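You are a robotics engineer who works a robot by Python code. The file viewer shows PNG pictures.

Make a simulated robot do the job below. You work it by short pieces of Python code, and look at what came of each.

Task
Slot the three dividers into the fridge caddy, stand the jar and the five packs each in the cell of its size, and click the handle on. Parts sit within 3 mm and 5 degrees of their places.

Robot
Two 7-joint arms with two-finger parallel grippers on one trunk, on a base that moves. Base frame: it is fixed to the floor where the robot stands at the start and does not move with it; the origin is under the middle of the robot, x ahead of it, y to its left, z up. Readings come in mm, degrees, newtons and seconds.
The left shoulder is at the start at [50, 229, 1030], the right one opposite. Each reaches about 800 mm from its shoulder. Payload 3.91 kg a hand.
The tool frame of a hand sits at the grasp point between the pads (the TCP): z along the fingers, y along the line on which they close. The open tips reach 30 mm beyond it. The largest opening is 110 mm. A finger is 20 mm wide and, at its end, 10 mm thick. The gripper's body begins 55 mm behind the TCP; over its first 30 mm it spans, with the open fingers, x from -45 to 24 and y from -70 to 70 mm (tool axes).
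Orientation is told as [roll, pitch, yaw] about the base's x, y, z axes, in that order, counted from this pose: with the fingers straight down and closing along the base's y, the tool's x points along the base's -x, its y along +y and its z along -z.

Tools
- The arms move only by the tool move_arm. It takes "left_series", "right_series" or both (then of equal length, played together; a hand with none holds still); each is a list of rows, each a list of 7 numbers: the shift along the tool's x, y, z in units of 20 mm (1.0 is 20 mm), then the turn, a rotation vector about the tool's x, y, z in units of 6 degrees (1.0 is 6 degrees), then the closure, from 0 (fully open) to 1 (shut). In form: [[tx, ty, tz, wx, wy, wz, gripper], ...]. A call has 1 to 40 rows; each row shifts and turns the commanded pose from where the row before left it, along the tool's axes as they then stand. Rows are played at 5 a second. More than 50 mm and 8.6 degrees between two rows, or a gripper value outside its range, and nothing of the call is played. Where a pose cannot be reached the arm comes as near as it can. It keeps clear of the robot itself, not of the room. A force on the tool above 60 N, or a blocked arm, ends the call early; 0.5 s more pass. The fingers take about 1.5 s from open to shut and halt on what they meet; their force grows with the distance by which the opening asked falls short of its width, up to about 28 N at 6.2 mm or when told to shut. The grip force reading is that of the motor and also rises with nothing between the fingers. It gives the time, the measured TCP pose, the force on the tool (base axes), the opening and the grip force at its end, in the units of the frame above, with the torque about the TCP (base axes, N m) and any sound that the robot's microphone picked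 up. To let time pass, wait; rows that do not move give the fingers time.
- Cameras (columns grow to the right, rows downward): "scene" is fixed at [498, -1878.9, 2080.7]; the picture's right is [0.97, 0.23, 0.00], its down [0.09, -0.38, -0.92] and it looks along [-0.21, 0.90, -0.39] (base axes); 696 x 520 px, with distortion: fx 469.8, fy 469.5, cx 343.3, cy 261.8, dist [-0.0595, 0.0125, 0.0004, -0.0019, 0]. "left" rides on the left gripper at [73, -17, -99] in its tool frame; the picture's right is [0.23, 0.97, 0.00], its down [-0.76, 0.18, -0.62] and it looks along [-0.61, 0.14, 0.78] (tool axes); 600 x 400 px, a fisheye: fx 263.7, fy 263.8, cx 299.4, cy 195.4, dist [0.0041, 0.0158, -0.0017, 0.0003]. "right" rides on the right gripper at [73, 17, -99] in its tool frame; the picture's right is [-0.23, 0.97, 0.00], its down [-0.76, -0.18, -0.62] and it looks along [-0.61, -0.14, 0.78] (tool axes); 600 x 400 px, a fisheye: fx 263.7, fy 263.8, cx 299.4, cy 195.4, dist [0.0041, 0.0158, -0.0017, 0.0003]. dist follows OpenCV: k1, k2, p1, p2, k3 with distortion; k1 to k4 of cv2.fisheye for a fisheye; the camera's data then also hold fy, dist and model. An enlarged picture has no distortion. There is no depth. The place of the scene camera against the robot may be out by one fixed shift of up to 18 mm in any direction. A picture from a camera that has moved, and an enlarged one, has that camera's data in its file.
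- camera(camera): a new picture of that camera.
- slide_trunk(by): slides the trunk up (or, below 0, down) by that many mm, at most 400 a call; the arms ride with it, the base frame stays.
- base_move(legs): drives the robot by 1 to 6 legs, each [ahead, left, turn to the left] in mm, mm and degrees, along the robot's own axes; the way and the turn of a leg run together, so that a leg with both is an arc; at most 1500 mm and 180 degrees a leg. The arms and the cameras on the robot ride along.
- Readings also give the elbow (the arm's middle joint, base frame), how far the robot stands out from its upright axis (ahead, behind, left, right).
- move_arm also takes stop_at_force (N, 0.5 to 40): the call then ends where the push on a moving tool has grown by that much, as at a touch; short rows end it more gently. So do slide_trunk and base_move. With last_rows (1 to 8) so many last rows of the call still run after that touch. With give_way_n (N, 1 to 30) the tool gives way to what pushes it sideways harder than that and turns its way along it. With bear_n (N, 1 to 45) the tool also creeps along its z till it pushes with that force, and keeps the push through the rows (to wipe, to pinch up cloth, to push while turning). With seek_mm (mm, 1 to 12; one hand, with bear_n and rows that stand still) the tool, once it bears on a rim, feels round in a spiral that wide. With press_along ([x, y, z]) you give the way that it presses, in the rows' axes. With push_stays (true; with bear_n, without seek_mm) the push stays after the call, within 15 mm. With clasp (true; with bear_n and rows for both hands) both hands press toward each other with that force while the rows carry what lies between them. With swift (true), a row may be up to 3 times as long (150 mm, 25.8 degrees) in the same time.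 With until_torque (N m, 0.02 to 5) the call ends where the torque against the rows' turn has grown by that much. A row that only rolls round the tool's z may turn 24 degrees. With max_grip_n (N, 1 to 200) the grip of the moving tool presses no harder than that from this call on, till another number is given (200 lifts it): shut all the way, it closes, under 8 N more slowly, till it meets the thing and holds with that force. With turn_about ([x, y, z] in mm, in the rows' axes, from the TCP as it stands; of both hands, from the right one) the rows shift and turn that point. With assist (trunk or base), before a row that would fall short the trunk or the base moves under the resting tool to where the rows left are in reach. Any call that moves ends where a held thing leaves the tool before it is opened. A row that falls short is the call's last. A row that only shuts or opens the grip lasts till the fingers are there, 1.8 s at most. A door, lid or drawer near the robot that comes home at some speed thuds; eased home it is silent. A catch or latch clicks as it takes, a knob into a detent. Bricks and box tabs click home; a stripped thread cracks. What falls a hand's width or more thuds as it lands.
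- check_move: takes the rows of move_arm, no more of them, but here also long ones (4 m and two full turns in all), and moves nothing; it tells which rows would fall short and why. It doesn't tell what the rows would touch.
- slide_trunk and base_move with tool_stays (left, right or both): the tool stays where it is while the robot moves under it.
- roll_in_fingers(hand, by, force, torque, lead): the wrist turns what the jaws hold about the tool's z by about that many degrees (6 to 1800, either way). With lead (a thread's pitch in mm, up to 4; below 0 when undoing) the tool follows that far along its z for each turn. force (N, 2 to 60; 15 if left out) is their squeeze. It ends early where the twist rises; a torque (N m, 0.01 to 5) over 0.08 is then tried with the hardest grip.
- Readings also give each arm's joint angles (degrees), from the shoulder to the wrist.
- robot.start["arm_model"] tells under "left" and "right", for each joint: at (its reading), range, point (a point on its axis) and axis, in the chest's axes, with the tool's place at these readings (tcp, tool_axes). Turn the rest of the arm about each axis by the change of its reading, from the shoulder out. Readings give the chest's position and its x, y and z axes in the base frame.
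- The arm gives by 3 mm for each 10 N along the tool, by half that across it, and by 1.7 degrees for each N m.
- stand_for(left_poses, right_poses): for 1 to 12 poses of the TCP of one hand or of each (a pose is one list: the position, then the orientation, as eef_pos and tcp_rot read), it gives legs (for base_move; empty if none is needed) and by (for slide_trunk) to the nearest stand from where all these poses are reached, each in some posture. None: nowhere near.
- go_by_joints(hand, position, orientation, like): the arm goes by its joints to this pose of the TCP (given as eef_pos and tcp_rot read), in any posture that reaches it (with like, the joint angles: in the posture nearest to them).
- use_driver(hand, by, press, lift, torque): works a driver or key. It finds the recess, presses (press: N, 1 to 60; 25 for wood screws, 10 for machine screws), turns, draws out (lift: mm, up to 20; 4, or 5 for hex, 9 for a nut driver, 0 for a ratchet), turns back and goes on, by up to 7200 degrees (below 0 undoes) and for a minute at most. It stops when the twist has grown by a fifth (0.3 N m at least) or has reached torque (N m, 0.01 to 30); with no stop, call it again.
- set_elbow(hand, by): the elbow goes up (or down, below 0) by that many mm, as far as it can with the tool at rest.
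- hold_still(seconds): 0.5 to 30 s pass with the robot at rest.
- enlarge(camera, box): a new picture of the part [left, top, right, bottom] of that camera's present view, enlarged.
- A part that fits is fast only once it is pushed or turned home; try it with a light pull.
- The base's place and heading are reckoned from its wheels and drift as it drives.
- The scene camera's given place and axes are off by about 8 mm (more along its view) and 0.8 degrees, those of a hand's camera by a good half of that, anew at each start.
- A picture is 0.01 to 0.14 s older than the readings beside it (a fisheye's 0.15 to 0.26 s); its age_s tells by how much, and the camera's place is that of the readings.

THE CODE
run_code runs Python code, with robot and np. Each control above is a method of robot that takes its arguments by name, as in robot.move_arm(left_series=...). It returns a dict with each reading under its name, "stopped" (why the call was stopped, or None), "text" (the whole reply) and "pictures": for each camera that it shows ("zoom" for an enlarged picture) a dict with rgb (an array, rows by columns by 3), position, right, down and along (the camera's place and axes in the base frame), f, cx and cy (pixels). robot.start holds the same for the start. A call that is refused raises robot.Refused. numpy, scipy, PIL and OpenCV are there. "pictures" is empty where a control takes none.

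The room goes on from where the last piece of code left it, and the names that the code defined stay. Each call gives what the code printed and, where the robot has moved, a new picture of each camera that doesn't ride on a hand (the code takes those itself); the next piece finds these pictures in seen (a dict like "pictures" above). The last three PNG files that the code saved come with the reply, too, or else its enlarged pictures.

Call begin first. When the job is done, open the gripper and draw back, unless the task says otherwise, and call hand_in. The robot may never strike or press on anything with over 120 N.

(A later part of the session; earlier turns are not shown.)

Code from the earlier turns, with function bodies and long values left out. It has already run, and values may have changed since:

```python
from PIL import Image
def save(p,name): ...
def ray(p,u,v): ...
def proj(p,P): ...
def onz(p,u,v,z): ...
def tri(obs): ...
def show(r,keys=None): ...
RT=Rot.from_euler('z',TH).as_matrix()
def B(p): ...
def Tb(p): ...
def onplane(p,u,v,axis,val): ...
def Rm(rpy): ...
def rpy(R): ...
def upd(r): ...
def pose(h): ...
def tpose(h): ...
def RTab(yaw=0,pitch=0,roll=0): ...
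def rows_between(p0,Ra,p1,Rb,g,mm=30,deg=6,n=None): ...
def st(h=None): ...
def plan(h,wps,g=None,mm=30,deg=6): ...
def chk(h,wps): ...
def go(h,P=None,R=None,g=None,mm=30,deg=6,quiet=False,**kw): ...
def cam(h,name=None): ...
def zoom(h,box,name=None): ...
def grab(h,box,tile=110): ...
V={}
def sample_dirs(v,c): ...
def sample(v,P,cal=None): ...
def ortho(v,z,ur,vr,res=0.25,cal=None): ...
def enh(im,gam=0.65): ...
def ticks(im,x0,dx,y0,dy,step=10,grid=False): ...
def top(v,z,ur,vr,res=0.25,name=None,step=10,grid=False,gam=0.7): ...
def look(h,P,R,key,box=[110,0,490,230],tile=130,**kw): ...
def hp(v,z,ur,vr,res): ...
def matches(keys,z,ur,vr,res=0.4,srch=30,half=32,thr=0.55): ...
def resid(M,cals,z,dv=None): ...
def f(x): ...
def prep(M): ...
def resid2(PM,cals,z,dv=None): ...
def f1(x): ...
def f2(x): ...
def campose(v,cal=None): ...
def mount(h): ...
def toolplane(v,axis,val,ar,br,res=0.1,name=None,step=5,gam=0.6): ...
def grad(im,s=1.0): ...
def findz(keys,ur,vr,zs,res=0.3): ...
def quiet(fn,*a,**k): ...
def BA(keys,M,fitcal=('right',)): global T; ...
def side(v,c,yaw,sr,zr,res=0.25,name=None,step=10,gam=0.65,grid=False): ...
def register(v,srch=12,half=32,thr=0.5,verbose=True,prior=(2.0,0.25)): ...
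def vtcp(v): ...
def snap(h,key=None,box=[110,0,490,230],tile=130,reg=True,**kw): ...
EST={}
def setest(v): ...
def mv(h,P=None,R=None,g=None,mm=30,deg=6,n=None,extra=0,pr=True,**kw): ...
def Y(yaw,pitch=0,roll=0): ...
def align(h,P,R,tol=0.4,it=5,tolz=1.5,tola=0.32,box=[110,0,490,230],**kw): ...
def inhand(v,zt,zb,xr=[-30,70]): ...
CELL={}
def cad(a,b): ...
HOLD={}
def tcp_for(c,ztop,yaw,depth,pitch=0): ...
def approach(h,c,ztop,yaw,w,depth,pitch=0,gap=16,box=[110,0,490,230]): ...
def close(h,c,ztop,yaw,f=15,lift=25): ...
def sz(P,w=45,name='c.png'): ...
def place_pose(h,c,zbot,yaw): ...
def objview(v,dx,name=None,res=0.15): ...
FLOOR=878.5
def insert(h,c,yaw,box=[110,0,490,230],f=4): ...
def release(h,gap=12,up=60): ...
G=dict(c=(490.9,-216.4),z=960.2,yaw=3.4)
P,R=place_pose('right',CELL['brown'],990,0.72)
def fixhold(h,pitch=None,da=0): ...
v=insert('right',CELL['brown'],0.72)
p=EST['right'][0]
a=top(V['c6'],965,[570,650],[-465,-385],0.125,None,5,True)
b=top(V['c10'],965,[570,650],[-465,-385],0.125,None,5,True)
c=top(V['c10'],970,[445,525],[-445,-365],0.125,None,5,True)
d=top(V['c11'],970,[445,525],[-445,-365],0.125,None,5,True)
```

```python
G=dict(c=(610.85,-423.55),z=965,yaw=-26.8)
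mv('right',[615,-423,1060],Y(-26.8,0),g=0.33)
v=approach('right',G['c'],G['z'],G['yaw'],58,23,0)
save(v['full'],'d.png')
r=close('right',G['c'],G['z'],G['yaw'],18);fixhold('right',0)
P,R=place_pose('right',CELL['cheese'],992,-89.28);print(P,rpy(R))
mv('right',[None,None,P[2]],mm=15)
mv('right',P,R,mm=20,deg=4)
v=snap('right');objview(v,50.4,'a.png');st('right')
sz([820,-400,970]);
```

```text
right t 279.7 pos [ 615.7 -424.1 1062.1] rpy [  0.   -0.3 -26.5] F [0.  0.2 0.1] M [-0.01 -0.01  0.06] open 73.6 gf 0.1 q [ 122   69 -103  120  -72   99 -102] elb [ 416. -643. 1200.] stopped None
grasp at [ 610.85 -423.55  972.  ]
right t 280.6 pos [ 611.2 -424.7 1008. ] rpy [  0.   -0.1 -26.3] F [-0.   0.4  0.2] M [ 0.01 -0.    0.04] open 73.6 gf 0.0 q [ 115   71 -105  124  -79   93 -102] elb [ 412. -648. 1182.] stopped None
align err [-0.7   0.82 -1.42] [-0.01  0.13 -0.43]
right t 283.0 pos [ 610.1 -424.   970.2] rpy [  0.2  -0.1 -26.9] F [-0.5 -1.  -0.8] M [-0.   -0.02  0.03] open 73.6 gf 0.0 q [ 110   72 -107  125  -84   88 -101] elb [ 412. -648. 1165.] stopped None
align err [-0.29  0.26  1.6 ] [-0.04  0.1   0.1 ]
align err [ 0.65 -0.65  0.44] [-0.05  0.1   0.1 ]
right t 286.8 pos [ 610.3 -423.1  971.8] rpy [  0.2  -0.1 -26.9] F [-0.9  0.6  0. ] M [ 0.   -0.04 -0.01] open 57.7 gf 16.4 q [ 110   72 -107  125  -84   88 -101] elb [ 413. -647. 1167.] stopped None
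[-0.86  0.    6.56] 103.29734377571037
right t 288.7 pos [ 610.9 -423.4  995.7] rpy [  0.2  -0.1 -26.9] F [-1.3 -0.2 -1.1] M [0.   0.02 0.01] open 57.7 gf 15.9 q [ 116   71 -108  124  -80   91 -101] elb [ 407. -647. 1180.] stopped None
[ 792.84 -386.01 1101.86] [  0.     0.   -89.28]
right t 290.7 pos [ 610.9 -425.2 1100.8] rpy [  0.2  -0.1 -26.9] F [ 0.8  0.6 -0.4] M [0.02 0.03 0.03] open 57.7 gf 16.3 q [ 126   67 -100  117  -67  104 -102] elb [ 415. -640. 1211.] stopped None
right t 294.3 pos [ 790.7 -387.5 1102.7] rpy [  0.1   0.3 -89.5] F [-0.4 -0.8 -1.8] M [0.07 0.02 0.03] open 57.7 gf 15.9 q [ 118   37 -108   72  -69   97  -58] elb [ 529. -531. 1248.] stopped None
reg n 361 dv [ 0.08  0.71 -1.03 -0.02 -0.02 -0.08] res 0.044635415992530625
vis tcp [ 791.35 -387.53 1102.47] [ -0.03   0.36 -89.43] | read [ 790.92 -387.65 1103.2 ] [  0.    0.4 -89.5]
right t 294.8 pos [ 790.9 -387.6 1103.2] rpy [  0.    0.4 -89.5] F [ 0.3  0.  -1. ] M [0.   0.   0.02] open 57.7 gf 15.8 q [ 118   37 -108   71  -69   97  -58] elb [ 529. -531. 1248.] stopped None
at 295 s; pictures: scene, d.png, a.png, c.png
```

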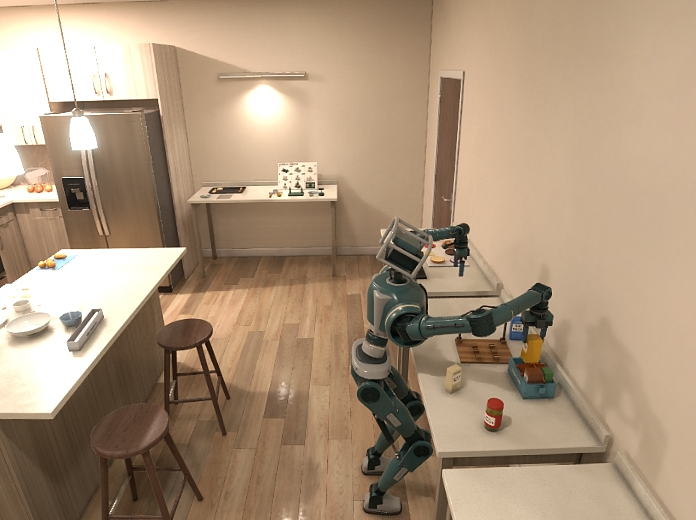

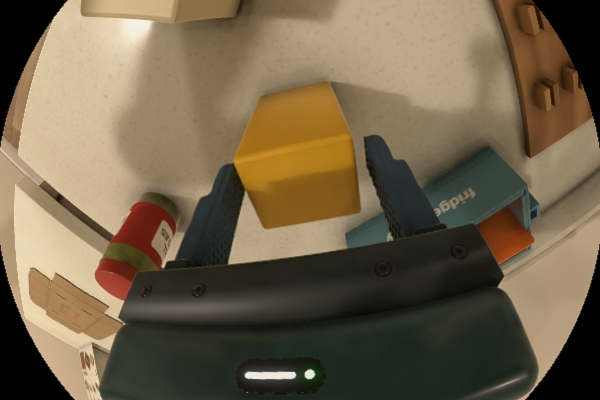

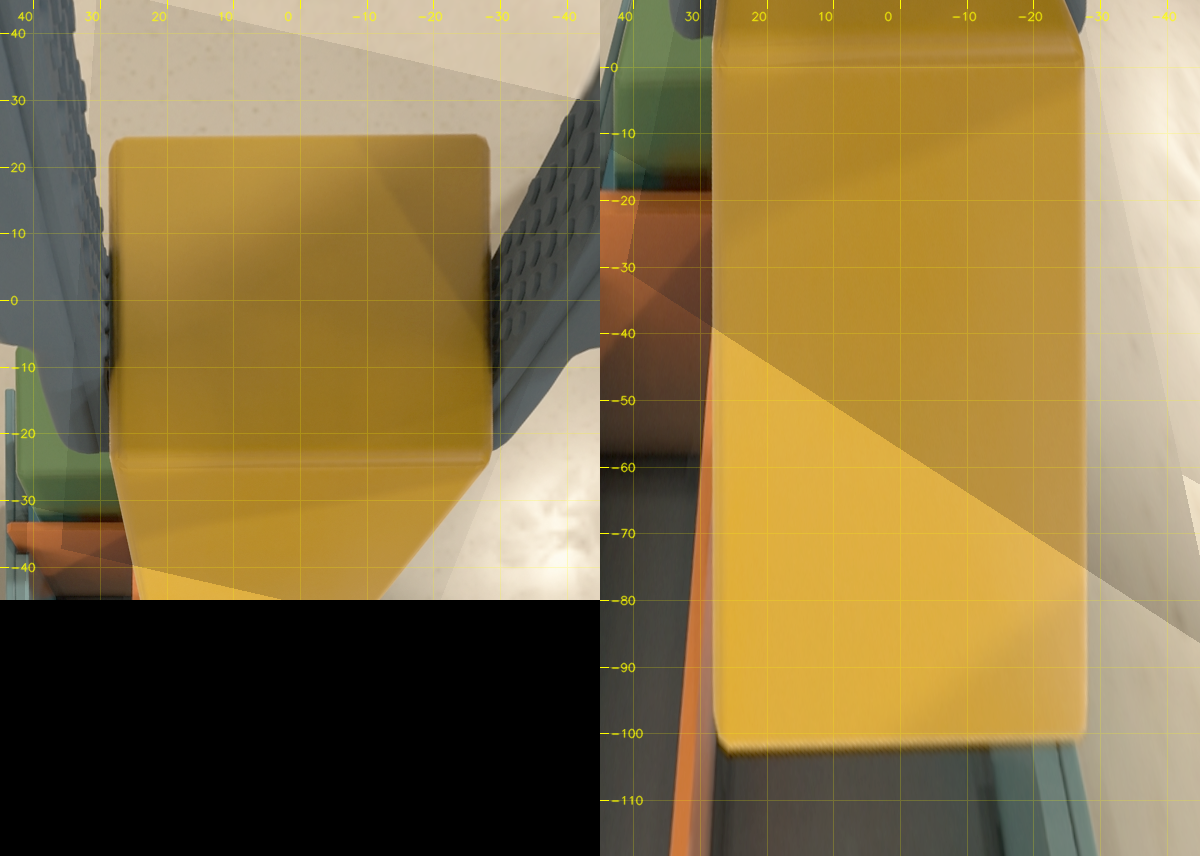

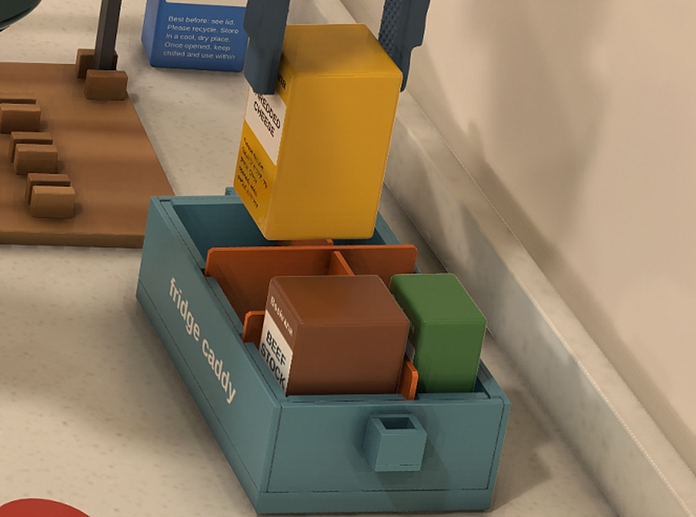

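```python
setest(v)
v=insert('right',CELL['cheese'],-89.5)
save(v['full'],'b.png');sz([820,-400,940]);
```

```text
align err [-0.82  1.47 -0.64] [ 0.14 -0.07 -0.09]
align err [ 0.18 -0.61  0.56] [ 0.15 -0.06 -0.13]
right t 300.1 pos [ 794.  -386.5 1033.8] rpy [ -0.1  -0.1 -89.4] F [-0.2 -0.4 -1.5] M [ 0.01 -0.02  0.04] open 57.7 gf 15.8 q [ 112   39 -109   77  -72   90  -56] elb [ 536. -541. 1222.] stopped None
align err [-0.8   0.93  0.81] [ 0.14 -0.07 -0.11]
align err [ 0.18 -0.14  0.22] [ 0.15 -0.07 -0.12]
right t 304.8 pos [ 793.  -385.5  998.6] rpy [ -0.2  -0.2 -89.4] F [ 0.3  0.9 -1. ] M [-0.01  0.02 -0.01] open 57.7 gf 15.7 q [ 109   40 -110   79  -75   86  -55] elb [ 538. -543. 1210.] stopped None
align err [ 0.47  0.56 -0.45] [ 0.13 -0.09 -0.11]
** estimate reset; wanted [ 792.84 -386.01  983.36]
right t 307.9 pos [ 793.3 -384.2  987.4] rpy [  0.   -0.1 -89.9] F [ 0.1 -0.8  0.1] M [ 0.01 -0.02 -0.02] open 57.7 gf 16.3 q [ 108   40 -111   79  -75   84  -54] elb [ 540. -546. 1204.] stopped stopped in row 10 (right hand): the force on the tool changed by as much as was asked; the commanded pose now lies on the row's line, as far along as the tool got
reg n 143 dv [-0.03 -0.28 -0.24 -0.1   0.02 -0.05] res 0.030386126387298873
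vis tcp [ 792.73 -384.38  987.58] [  0.01  -0.13 -89.88] | read [ 793.3  -384.21  987.4 ] [  0.   -0.1 -89.9]
top [ 792.73 -385.26  981.02] bottom [ 792.75 -385.49  877.72] cell [ 792.85 -386.87]
right t 308.4 pos [ 793.3 -384.2  987.4] rpy [  0.   -0.1 -89.9] F [-0.5 -0.7  0.8] M [-0.02 -0.06 -0.01] open 57.7 gf 15.8 q [ 108   40 -111   79  -75   84  -54] elb [ 540. -546. 1204.] stopped None
at 308 s; pictures: scene, b.png, c.png
```

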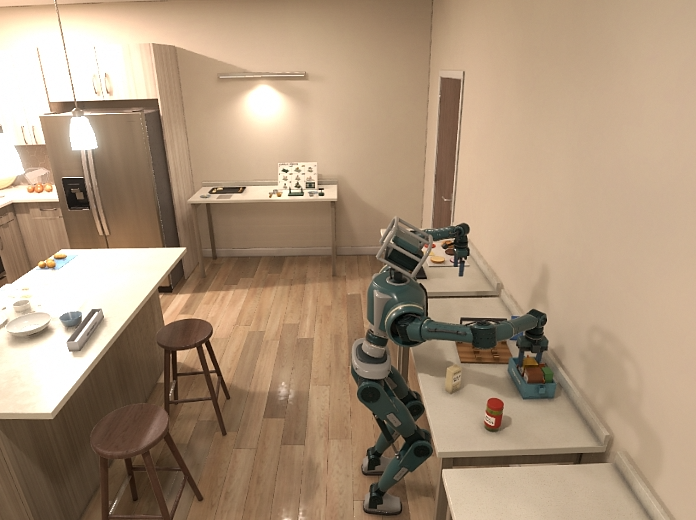

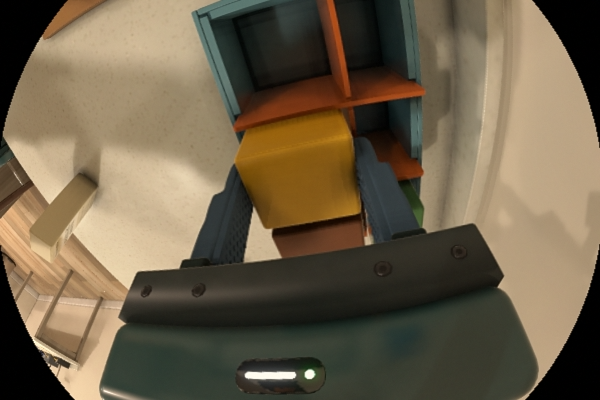

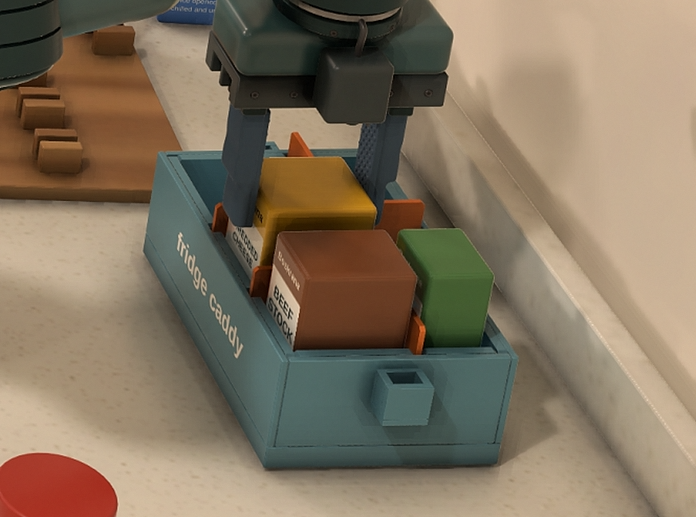

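```python
def report(h,c):
    v=snap(h);setest(v)
    p,Rt=EST[h];H=HOLD[h];tp=p+Rt@H['o'];print('top',tp,'bottom',tp-H['H']*(Rt@H['R'])[:,2],'cell',c);st(h);return v
def reseat(h,c,yaw):
    P,R=place_pose(h,c,FLOOR+1.5,yaw)
    mv(h,[None,None,P[2]],pr=False,extra=1)
    align(h,P,R,tol=0.6,tolz=0.9,tola=0.4)
    p=EST[h][0]
    mv(h,[None,None,P[2]-2.6],mm=1,extra=2)
    return report(h,c)
v=reseat('right',CELL['cheese']+[0,-0.4],-89.5)
```

```text
align err [-0.02 -1.93  0.75] [ 0.13 -0.09  0.38]
align err [-0.12 -0.59 -0.12] [ 0.12 -0.08  0.38]
right t 311.4 pos [ 794.  -385.7  988.1] rpy [  0.   -0.1 -89.9] F [ 0.3 -0.3  0.9] M [0.   0.01 0.02] open 57.7 gf 15.9 q [ 108   40 -111   79  -75   84  -54] elb [ 544. -545. 1204.] stopped None
reg n 143 dv [-0.51  0.04 -0.09 -0.   -0.05 -0.03] res 0.033300373036126985
vis tcp [ 792.98 -385.85  987.61] [ -0.04  -0.1  -89.87] | read [ 793.87 -385.69  988.1 ] [  0.   -0.1 -89.9]
top [ 792.98 -386.73  981.05] bottom [ 792.91 -386.92  877.75] cell [ 792.85 -387.27]
right t 311.9 pos [ 793.9 -385.7  988.1] rpy [  0.   -0.1 -89.9] F [-0.3  0.2  1.8] M [-0.   -0.01  0.  ] open 57.7 gf 16.1 q [ 108   40 -111   79  -75   84  -54] elb [ 544. -545. 1204.] stopped None
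at 312 s; pictures: scene, 1070_zoom.png, 1071_zoom.png, 1072_zoom.png
```

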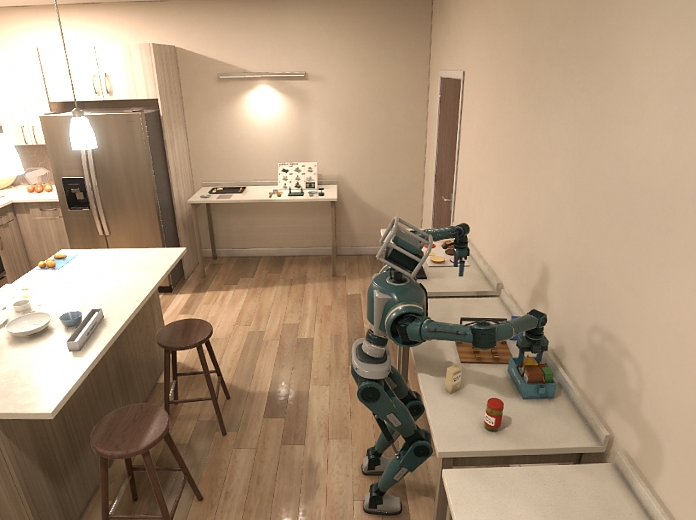

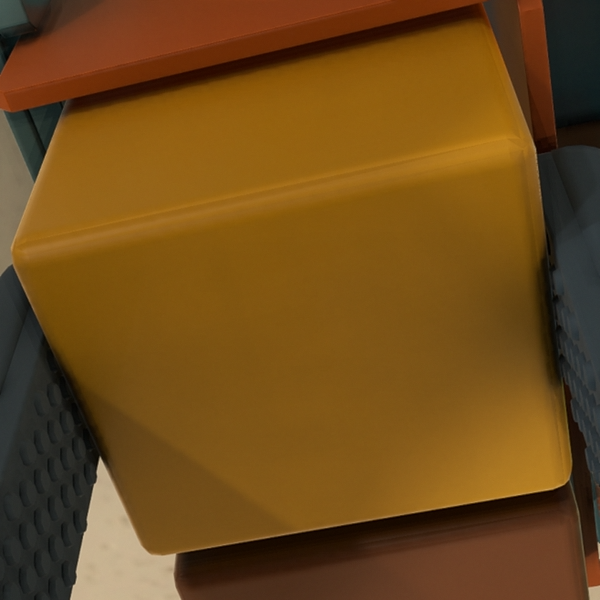

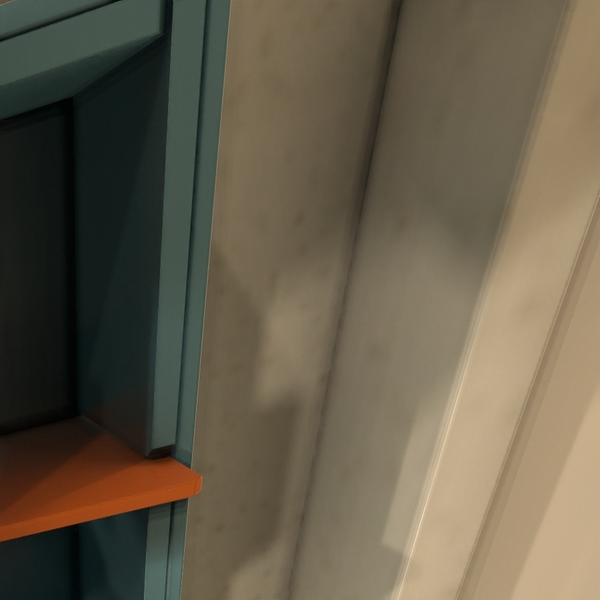

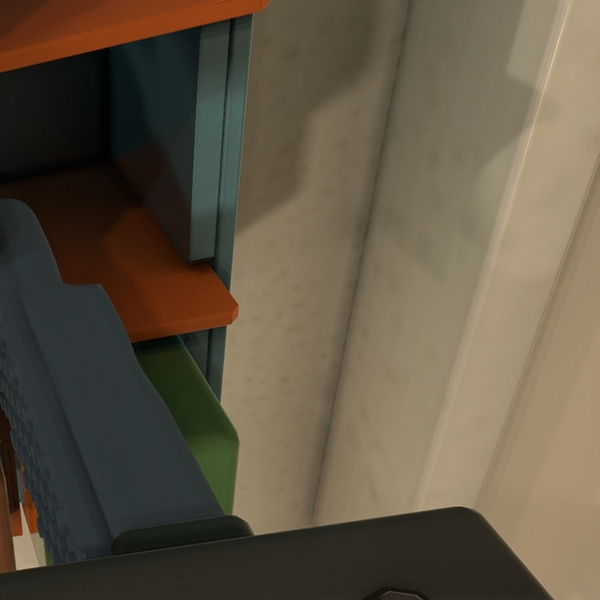

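```python
release('right',up=80)
mv('right',[825,-400,1075],Y(-20,8),g=0,extra=2)
va=snap('right','cad3',tile=115);setest(va)
mv('right',[750,-440,1050],Y(0,-10))
vb=snap('right','cad3b',tile=115);setest(vb)
mv('right',[520,-440,1070],Y(-57.5,15))
vc=snap('right','m1');setest(vc)
mv('right',[485,-406,1020],Y(-57.5,0))
vd=snap('right','m2');setest(vd)
V['_a']=va;V['_b']=vb;V['_c']=vc;V['_d']=vd
zg=findz(['_a','_b'],[828,870],[-467,-416],np.arange(968,980,0.25),0.2)
zm=findz(['_c','_d','c10','c11'],[450,520],[-440,-372],np.arange(962,978,0.25),0.2);print(zg,zm)
a=[top(x,975,[815,885],[-480,-400],0.125,None,5,True) for x in (va,vb)];b=[top(x,971,[450,520],[-447,-367],0.125,None,5,True) for x in (vc,vd)]
Image.fromarray(np.vstack([np.hstack(a),np.hstack(b)])).save('a.png')
```

```text
right t 313.1 pos [ 793.9 -386.3  985.9] rpy [  0.   -0.1 -89.9] F [ 0.3 -0.4  0.5] M [-0.05 -0.03  0.01] open 69.6 gf 0.1 q [ 108   40 -111   79  -75   84  -54] elb [ 541. -548. 1203.] stopped None
right t 315.7 pos [ 792.8 -385.7 1067. ] rpy [ -0.   -0.1 -89.8] F [-0.5 -0.7  0.6] M [ 0.01 -0.01  0.02] open 69.6 gf 0.0 q [ 114   38 -107   75  -72   93  -56] elb [ 535. -536. 1232.] stopped None
right t 318.6 pos [ 824.8 -400.  1073.7] rpy [  0.4   7.8 -19.7] F [ 0.1  0.1 -0.2] M [0.   0.01 0.02] open 109.9 gf 0.1 q [ 108   30 -100   52  -72  104 -138] elb [ 567. -499. 1218.] stopped None
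reg n 280 dv [-0.7   0.75 -2.13 -0.01  0.05 -0.03] res 0.03921216772801017
vis tcp [ 824.98 -400.11 1074.48] [  0.39   7.82 -19.79] | read [ 824.73 -399.74 1073.9 ] [  0.4   7.8 -19.8]
right t 320.6 pos [ 749.4 -439.3 1051. ] rpy [  0.1 -10.2  -0.1] F [-0.4 -0.   0.1] M [ 0.02 -0.03  0.01] open 109.9 gf 0.1 q [ 113   58 -102   97  -83   88 -141] elb [ 470. -610. 1200.] stopped None
reg n 286 dv [ 0.25  1.32  0.54  0.01 -0.09  0.02] res 0.031273947640841016
vis tcp [ 748.51 -439.79 1051.14] [  0.1  -10.09  -0.2 ] | read [ 749.58 -439.48 1050.8 ] [  0.1 -10.   -0.2]
right t 323.6 pos [ 520.4 -439.5 1071.1] rpy [ -0.2  14.9 -57.4] F [ 0.3 -0.1  0.2] M [ 0.04 -0.01 -0.03] open 109.9 gf 0.1 q [123  86 -97 128 -56 105 -73] elb [ 338. -670. 1152.] stopped None
reg n 335 dv [ 0.76 -0.31 -0.33  0.04  0.01 -0.04] res 0.037937266034219874
vis tcp [ 522.13 -440.16 1070.5 ] [ -0.3   14.97 -57.36] | read [ 521.79 -441.17 1069.9 ] [ -0.3  14.9 -57.3]
** estimate reset; wanted [ 485. -406. 1020.]
right t 325.1 pos [ 493.4 -413.9 1033. ] rpy [  0.1   3.4 -57.8] F [0.5 0.3 1.3] M [ 0.01  0.01 -0.02] open 109.9 gf 0.1 q [121  86 -97 144 -66 100 -61] elb [ 341. -668. 1150.] stopped None
reg n 320 dv [ 0.4  -0.69 -1.02 -0.02  0.02 -0.07] res 0.0401503393593714
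vis tcp [ 494.09 -413.51 1032.72] [  0.08   3.54 -57.77] | read [ 493.6  -413.97 1032.8 ] [  0.2   3.6 -57.8]
(np.float64(976.25), 0.74) (np.float64(969.5), 0.2)
at 326 s; pictures: scene, a.png
```

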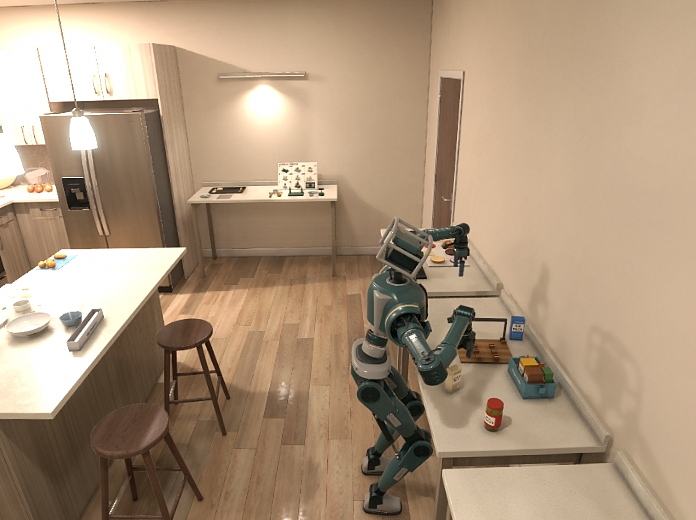

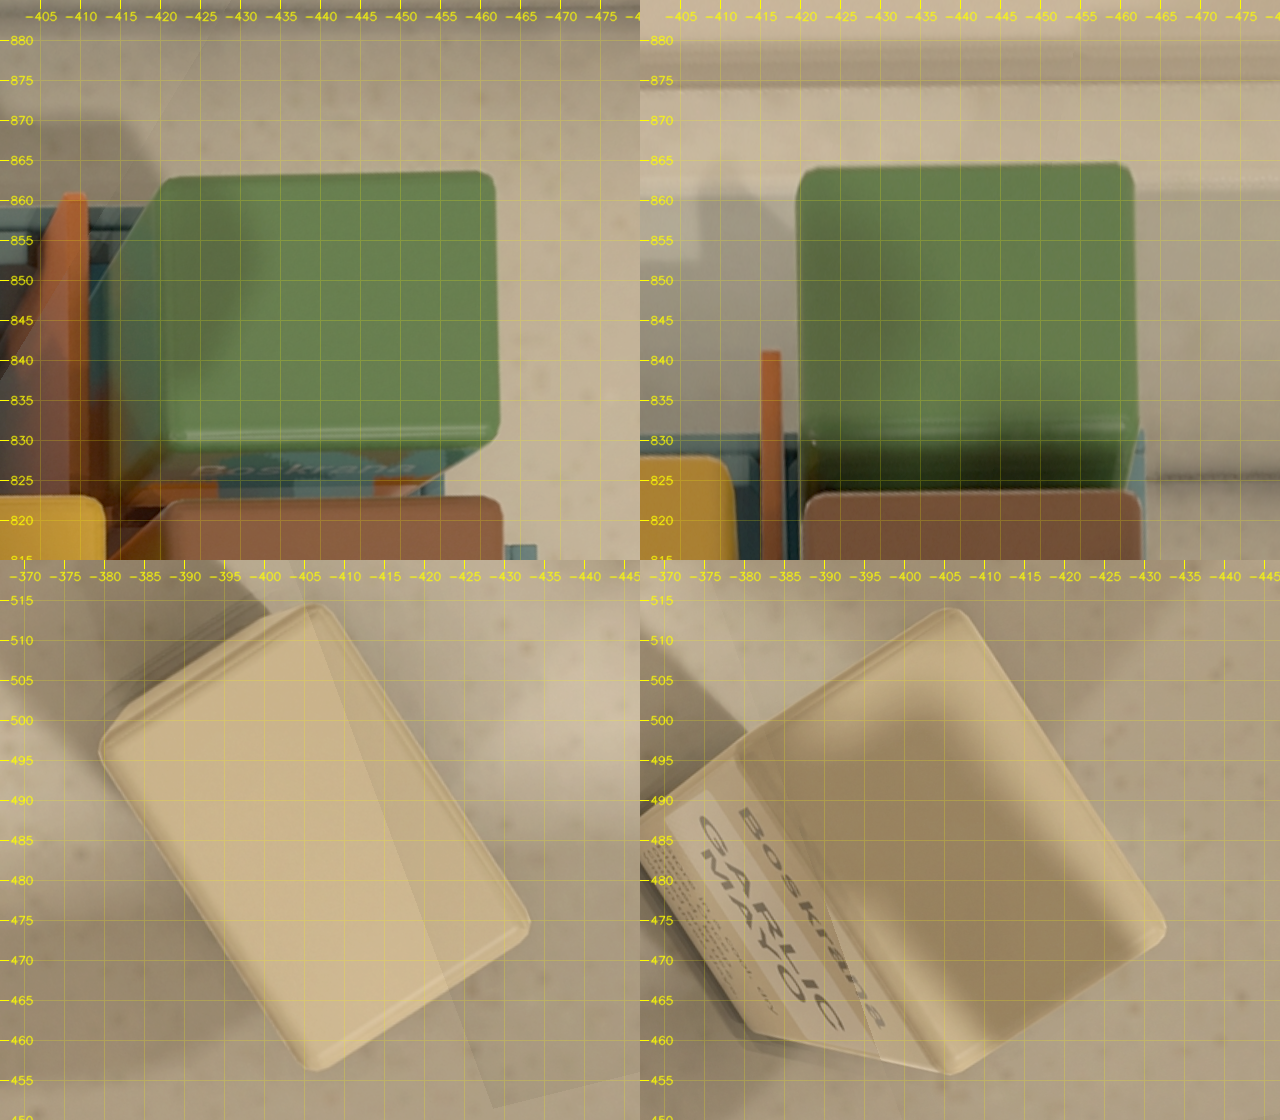

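```python
mv('right',[560,-420,1060],Y(-57.5,0))
r=upd(robot.slide_trunk(by=110));print(r['chest position'],r['stopped'],r['trunk travel left (down, up)']);st()
P,R=tcp_for((485.1,-406.2),970.3,-57.45,11.5,0);P2,R2=tcp_for(CELL['mayo'],987,0.7,11.5,0)
chk('right',[(P+[40,0,60],RT@R),(P+[0,0,30],RT@R),(P,RT@R),(P+[0,0,30],RT@R),(P+[100,0,130],RT@R),(P2+[0,0,120],RT@R2),(P2,RT@R2)])
```

```text
right t 326.7 pos [ 559.1 -421.6 1058.3] rpy [ -0.2   0.1 -57.4] F [-0.7  0.6 -0.6] M [ 0.01  0.04 -0.02] open 109.9 gf 0.1 q [120  76 -97 131 -70 102 -66] elb [ 386. -659. 1179.] stopped None
[273.5, -70.5, 1247.1] None [-468.0, 35.0]
left t 328.5 pos [ 620.8  202.6 1259. ] rpy [ 0.   0.  -0.1] F [-0.2 -0.1  0.3] M [ 0.04 -0.02  0.01] open 110.2 gf 0.1 q [ 133   67 -103  107  -66  110 -138] elb [ 404.  378. 1337.] stopped None
right t 328.5 pos [ 559.1 -422.2 1167.5] rpy [ -0.2   0.1 -57.4] F [0.1 0.4 0. ] M [ 0.01 -0.02  0.02] open 109.9 gf 0.0 q [120  76 -97 131 -70 102 -66] elb [ 383. -657. 1294.] stopped None
right hand would fall short: row 3, 4, 5, 6 (row 3: joint 4 at its end (1 is at the shoulder); short by 47.0 mm and 0.0 degrees; another posture of the arm reaches the last pose; with assist the robot looks for a place from which the rows are in reach)
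at 329 s; pictures: scene
```

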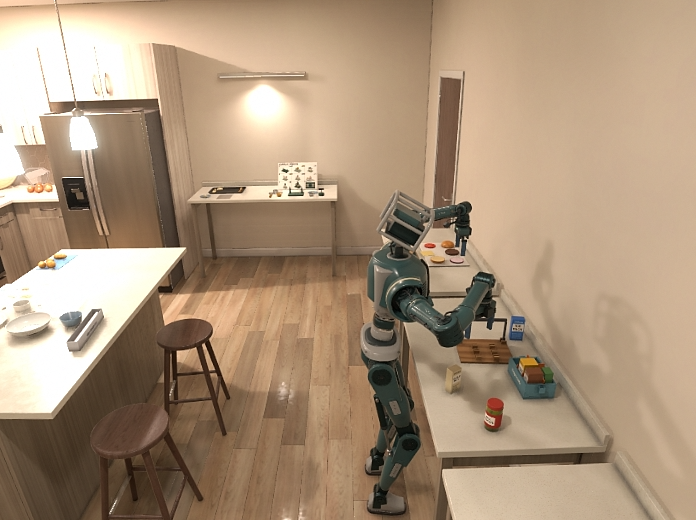

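```python
r=upd(robot.slide_trunk(by=-80));print(r['chest position'],r['stopped'])
r=upd(robot.base_move(legs=[[-4,160,0]]));print(Tb(r['chest position']),r['robot x, y, heading'],r['stopped']);st()
v=snap('right',srch=40,prior=(10,1.5))
save(v['full'],'a.png')
```

```text
[273.8, -70.1, 1168.5] None
[ 244.36   22.16 1167.7 ] [235.0, 77.6, 13.5] None
left t 332.2 pos [ 619.   354.4 1179.9] rpy [-0.1  0.1 -0.5] F [-0.3 -0.9 -0.4] M [0.01 0.02 0.01] open 110.2 gf 0.1 q [ 133   67 -103  107  -66  110 -138] elb [ 401.  527. 1256.] stopped None
right t 332.2 pos [ 553.6 -268.3 1087.5] rpy [  0.    0.  -57.6] F [ 0.5  0.2 -0.6] M [0.03 0.03 0.01] open 109.9 gf 0.1 q [120  76 -97 131 -70 101 -66] elb [ 377. -503. 1212.] stopped None
reg n 320 dv [ 0.24  1.07 -0.2  -0.02  0.02 -0.03] res 0.045765069735068664
vis tcp [ 553.08 -266.97 1088.57] [ -0.03  -0.01 -57.82] | read [ 553.87 -266.92 1089.6 ] [  0.    0.  -57.6]
at 333 s; pictures: scene, a.png
```

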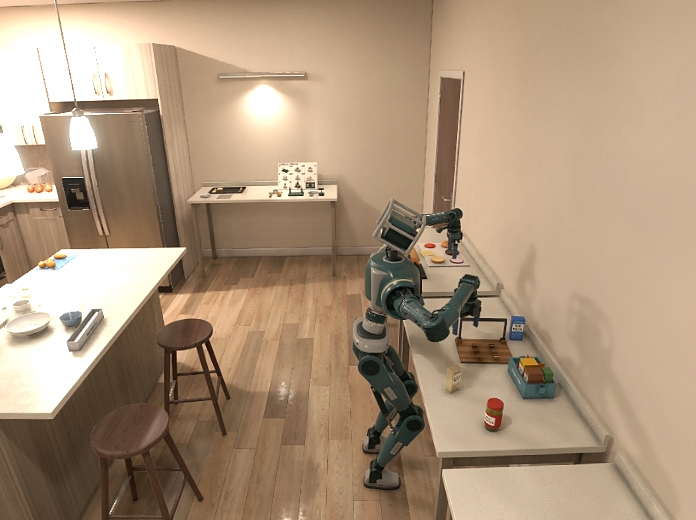

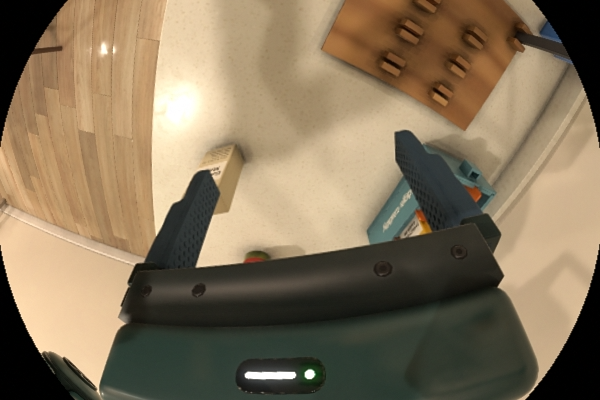

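```python
setest(v)
P,R=tcp_for((485.1,-406.2),970.3,-57.45,11.5,0);P2,R2=tcp_for(CELL['mayo'],987,0.7,11.5,0)
chk('right',[(P+[0,0,60],RT@R),(P,RT@R),(P+[0,0,130],RT@R),(P2+[0,0,120],RT@R2),(P2,RT@R2)])
P,R=tcp_for((485.1,-406.2),970.3,-57.45,11.5,-4);P2,R2=tcp_for(CELL['mayo'],987,0.7,11.5,-4)
chk('right',[(P+[0,0,60],RT@R),(P,RT@R),(P+[0,0,130],RT@R),(P2+[0,0,120],RT@R2),(P2,RT@R2)])
P,R=tcp_for((485.1,-406.2),970.3,-237.45,11.5,0);P2,R2=tcp_for(CELL['mayo'],987,-179.3,11.5,0)
chk('right',[(P+[0,0,60],RTab(-140)),(P+[0,0,60],RT@R),(P,RT@R),(P+[0,0,130],RT@R),(P2+[0,0,120],RT@R2),(P2,RT@R2)])
```

```text
right hand would fall short: row 9, 10, 11 (row 9: joint 7 at its end (1 is at the shoulder); short by 21.0 mm and 4.0 degrees; another posture of the arm reaches the last pose; with assist the robot looks for a place from which the rows are in reach)
right hand would fall short: row 9, 10, 11 (row 9: joint 7 at its end (1 is at the shoulder); short by 12.0 mm and 2.0 degrees; another posture of the arm reaches the last pose; with assist the robot looks for a place from which the rows are in reach)
every row is in reach
at 333 s; pictures: scene
```

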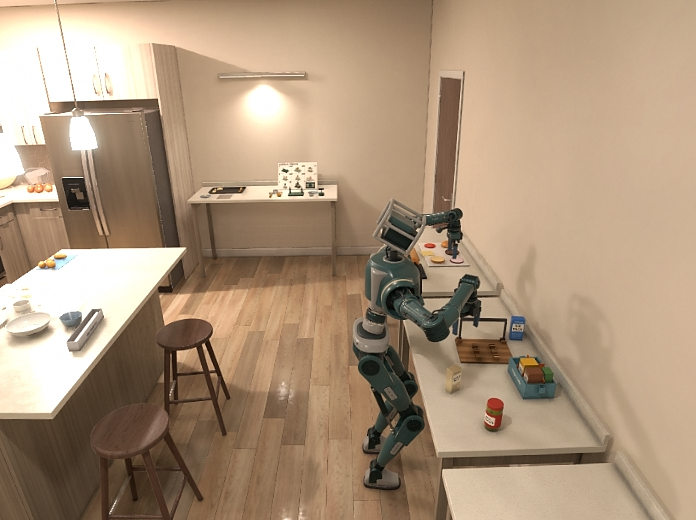

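```python
r=upd(robot.base_move(legs=[[0,-50,0]]));print(Tb(r['chest position']),r['robot x, y, heading'],r['stopped'])
v=snap('right',srch=30,prior=(10,1.5));setest(v)
P,R=tcp_for((485.1,-406.2),970.3,-57.45,11.5,0);P2,R2=tcp_for(CELL['mayo'],987,0.7,11.5,0)
chk('right',[(P+[0,0,60],RT@R),(P,RT@R),(P+[0,0,130],RT@R),(P2+[0,0,120],RT@R2),(P2,RT@R2)])
save(v['full'],'a.png')
```

```text
[ 244.37  -26.71 1167.9 ] [247.5, 34.0, 13.8] None
reg n 396 dv [ 1.43 -0.05 -1.62 -0.02  0.04 -0.15] res 0.047899286280369324
vis tcp [ 552.8  -316.59 1088.54] [ -0.02  -0.01 -57.84] | read [ 553.05 -315.8  1088.4 ] [  0.    0.  -57.6]
every row is in reach
at 335 s; pictures: scene, a.png
```

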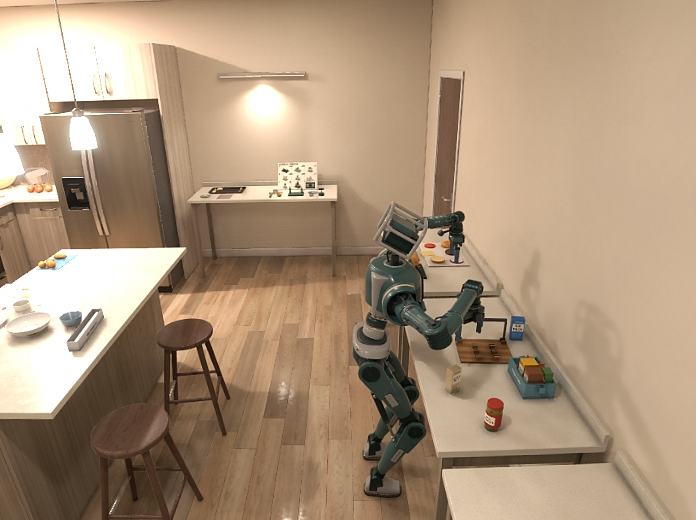

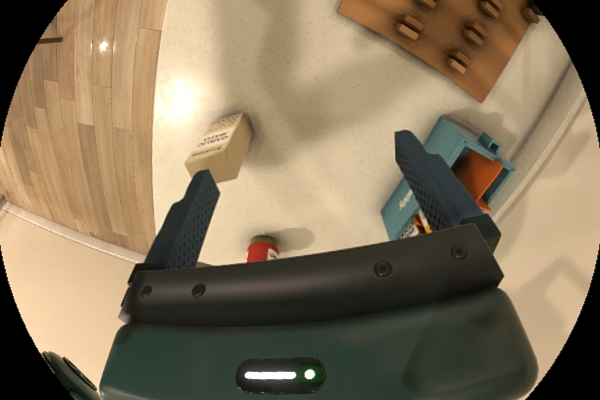

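```python
G=dict(c=(485.1,-406.2),z=970.3,yaw=-57.3)
mv('right',[487,-406,1050],Y(-57.3,0),g=0.4)
v=approach('right',G['c'],G['z'],G['yaw'],50,11.3,0)
save(v['full'],'d.png')
r=close('right',G['c'],G['z'],G['yaw'],20,lift=6);fixhold('right',0)
upd(robot.hold_still(seconds=2))
v=snap('right');objview(v,34,'a.png');st('right')
sz([485,-406,950],35);
```

```text
right t 336.0 pos [ 486.7 -408.4 1049.6] rpy [  0.2   0.1 -57.2] F [0.6 0.2 0.2] M [ 0.01 -0.   -0.04] open 80.6 gf 0.1 q [117 103 -96 138 -79 108 -86] elb [ 246. -561. 1140.] stopped None
grasp at [ 485.1 -406.2  989. ]
right t 337.5 pos [ 485.1 -408.6 1010.6] rpy [  0.   -0.2 -57.2] F [-0.1  0.6  0.6] M [ 0.04 -0.02  0.02] open 66.4 gf 0.2 q [ 115  106 -103  140  -86  102  -88] elb [ 234. -561. 1137.] stopped None
align err [-0.02  0.62  0.69] [ 0.16 -0.04  0.04]
right t 339.4 pos [ 485.9 -406.4  989.2] rpy [  0.1   0.2 -57.3] F [-0.6  0.9  0.2] M [ 0.01 -0.    0.02] open 66.4 gf 0.0 q [ 112  107 -106  140  -90   98  -89] elb [ 229. -562. 1135.] stopped None
align err [-0.06 -0.47 -0.74] [-0.29 -0.09  0.04]
right t 342.2 pos [ 485.8 -406.3  989.3] rpy [  0.1   0.2 -57.3] F [-0.5 -0.3  0.2] M [-0.03 -0.01  0.  ] open 50.7 gf 17.1 q [ 112  107 -106  140  -90   98  -89] elb [ 229. -562. 1135.] stopped None
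[-0.46  0.   19.44] 108.59734377571033
right t 343.5 pos [ 485.7 -406.3  995.3] rpy [  0.1   0.2 -57.3] F [ 0.9  0.3 -2.1] M [-0.02 -0.01  0.  ] open 50.7 gf 16.5 q [ 112  107 -104  140  -88   99  -88] elb [ 231. -556. 1138.] stopped None
reg n 203 dv [ 0.53  0.43  0.95 -0.03 -0.02 -0.17] res 0.03916193857088501
vis tcp [ 485.16 -405.85  995.78] [  0.1    0.3  -57.32] | read [ 485.68 -406.3   995.2 ] [  0.1   0.2 -57.3]
right t 346.0 pos [ 485.7 -406.3  995.2] rpy [  0.1   0.2 -57.3] F [ 0.6  0.1 -2.1] M [-0.03  0.01  0.01] open 50.7 gf 16.5 q [ 112  107 -104  140  -88   99  -88] elb [ 231. -556. 1138.] stopped None
at 346 s; pictures: scene, d.png, a.png, c.png
```

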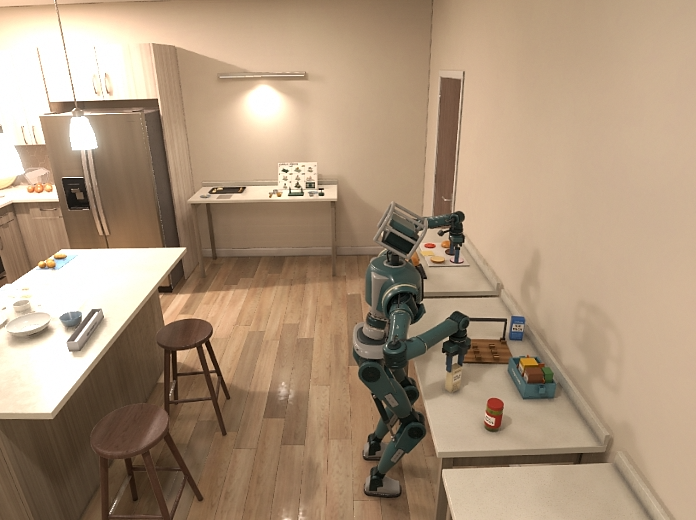

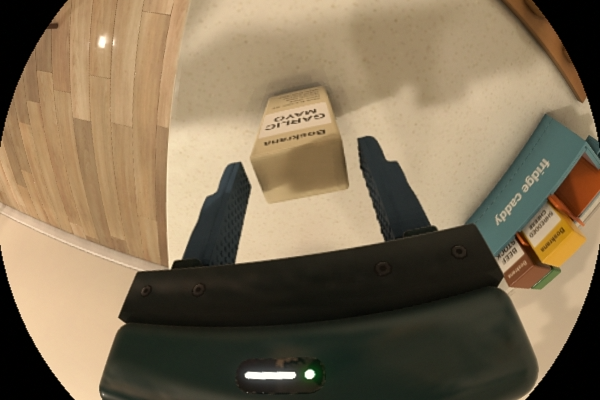

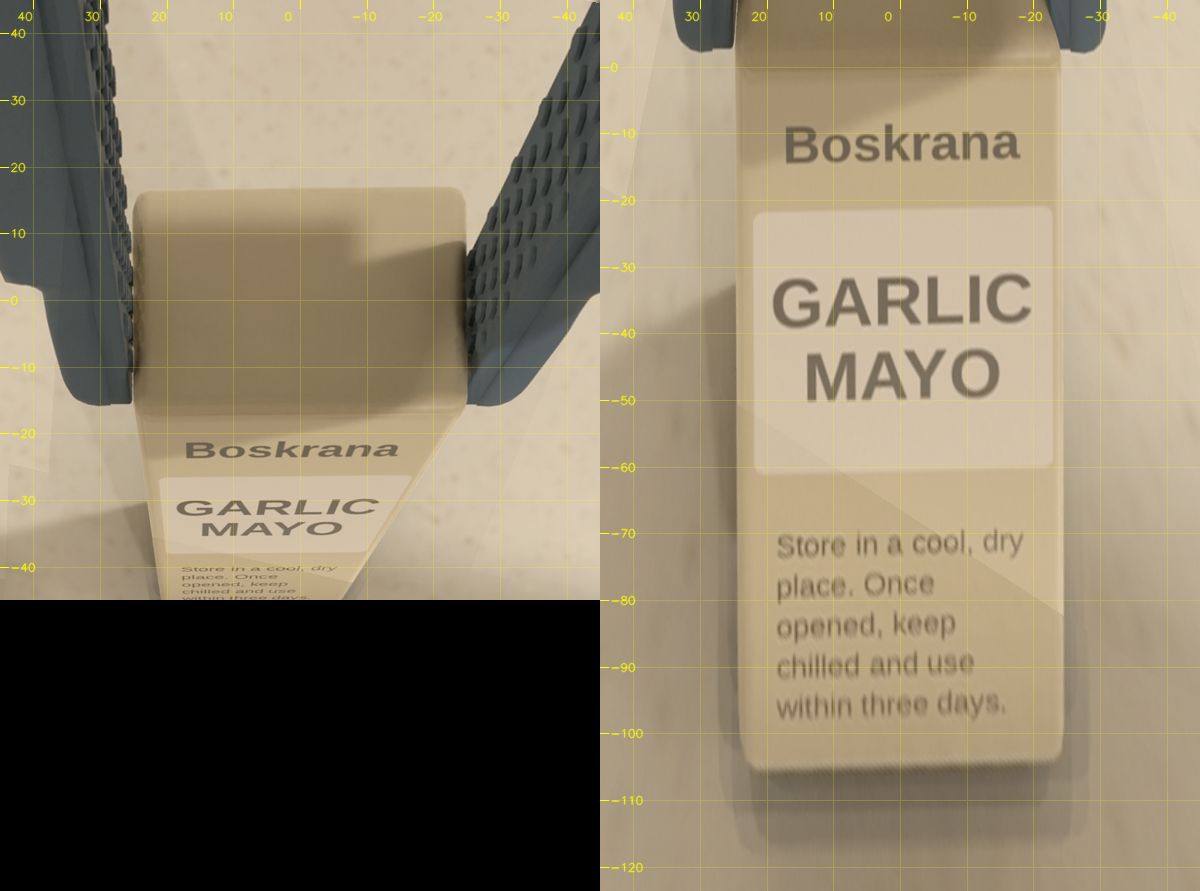

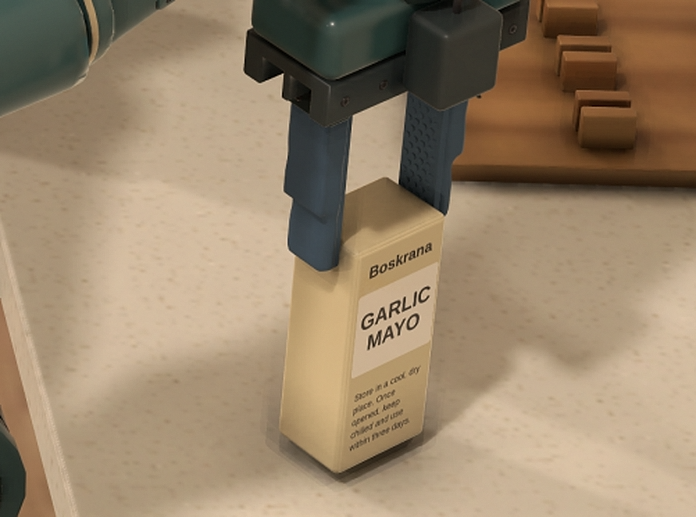

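```python
setest(v)
P,R=place_pose('right',CELL['mayo'],995,0.5);print(P,rpy(R))
mv('right',[520,None,P[2]],mm=12)
mv('right',P,R,mm=14,deg=3)
v=snap('right');objview(v,34,'a.png');st('right')
sz([840,-400,980]);
```

```text
[ 846.99 -386.19 1123.03] [0.  0.  0.5]
right t 348.9 pos [ 521.9 -405.  1123.5] rpy [  0.1   0.2 -57.3] F [ 0.4 -0.4 -1.8] M [-0.02 -0.01 -0.01] open 50.7 gf 17.0 q [120  91 -87 127 -69 116 -82] elb [ 306. -565. 1175.] stopped None
right t 354.1 pos [ 846.4 -384.7 1123.3] rpy [0.  0.  0.7] F [ 0.1  0.3 -2.7] M [-0.05  0.   -0.01] open 50.7 gf 16.8 q [ 104   33  -87   41  -90  105 -172] elb [ 557. -408. 1236.] stopped None
reg n 260 dv [-1.51  0.39 -0.59 -0.05 -0.04 -0.07] res 0.034380502864792106
vis tcp [ 845.01 -384.94 1124.19] [ 0.01 -0.18  0.46] | read [ 845.84 -384.78 1123.9 ] [ 0.  -0.2  0.5]
right t 354.6 pos [ 845.8 -384.8 1123.9] rpy [ 0.  -0.2  0.5] F [-1.3 -0.5 -1.3] M [0.01 0.03 0.01] open 50.7 gf 16.4 q [ 104   33  -87   42  -90  105 -172] elb [ 557. -407. 1237.] stopped None
at 355 s; pictures: scene, a.png, c.png
```

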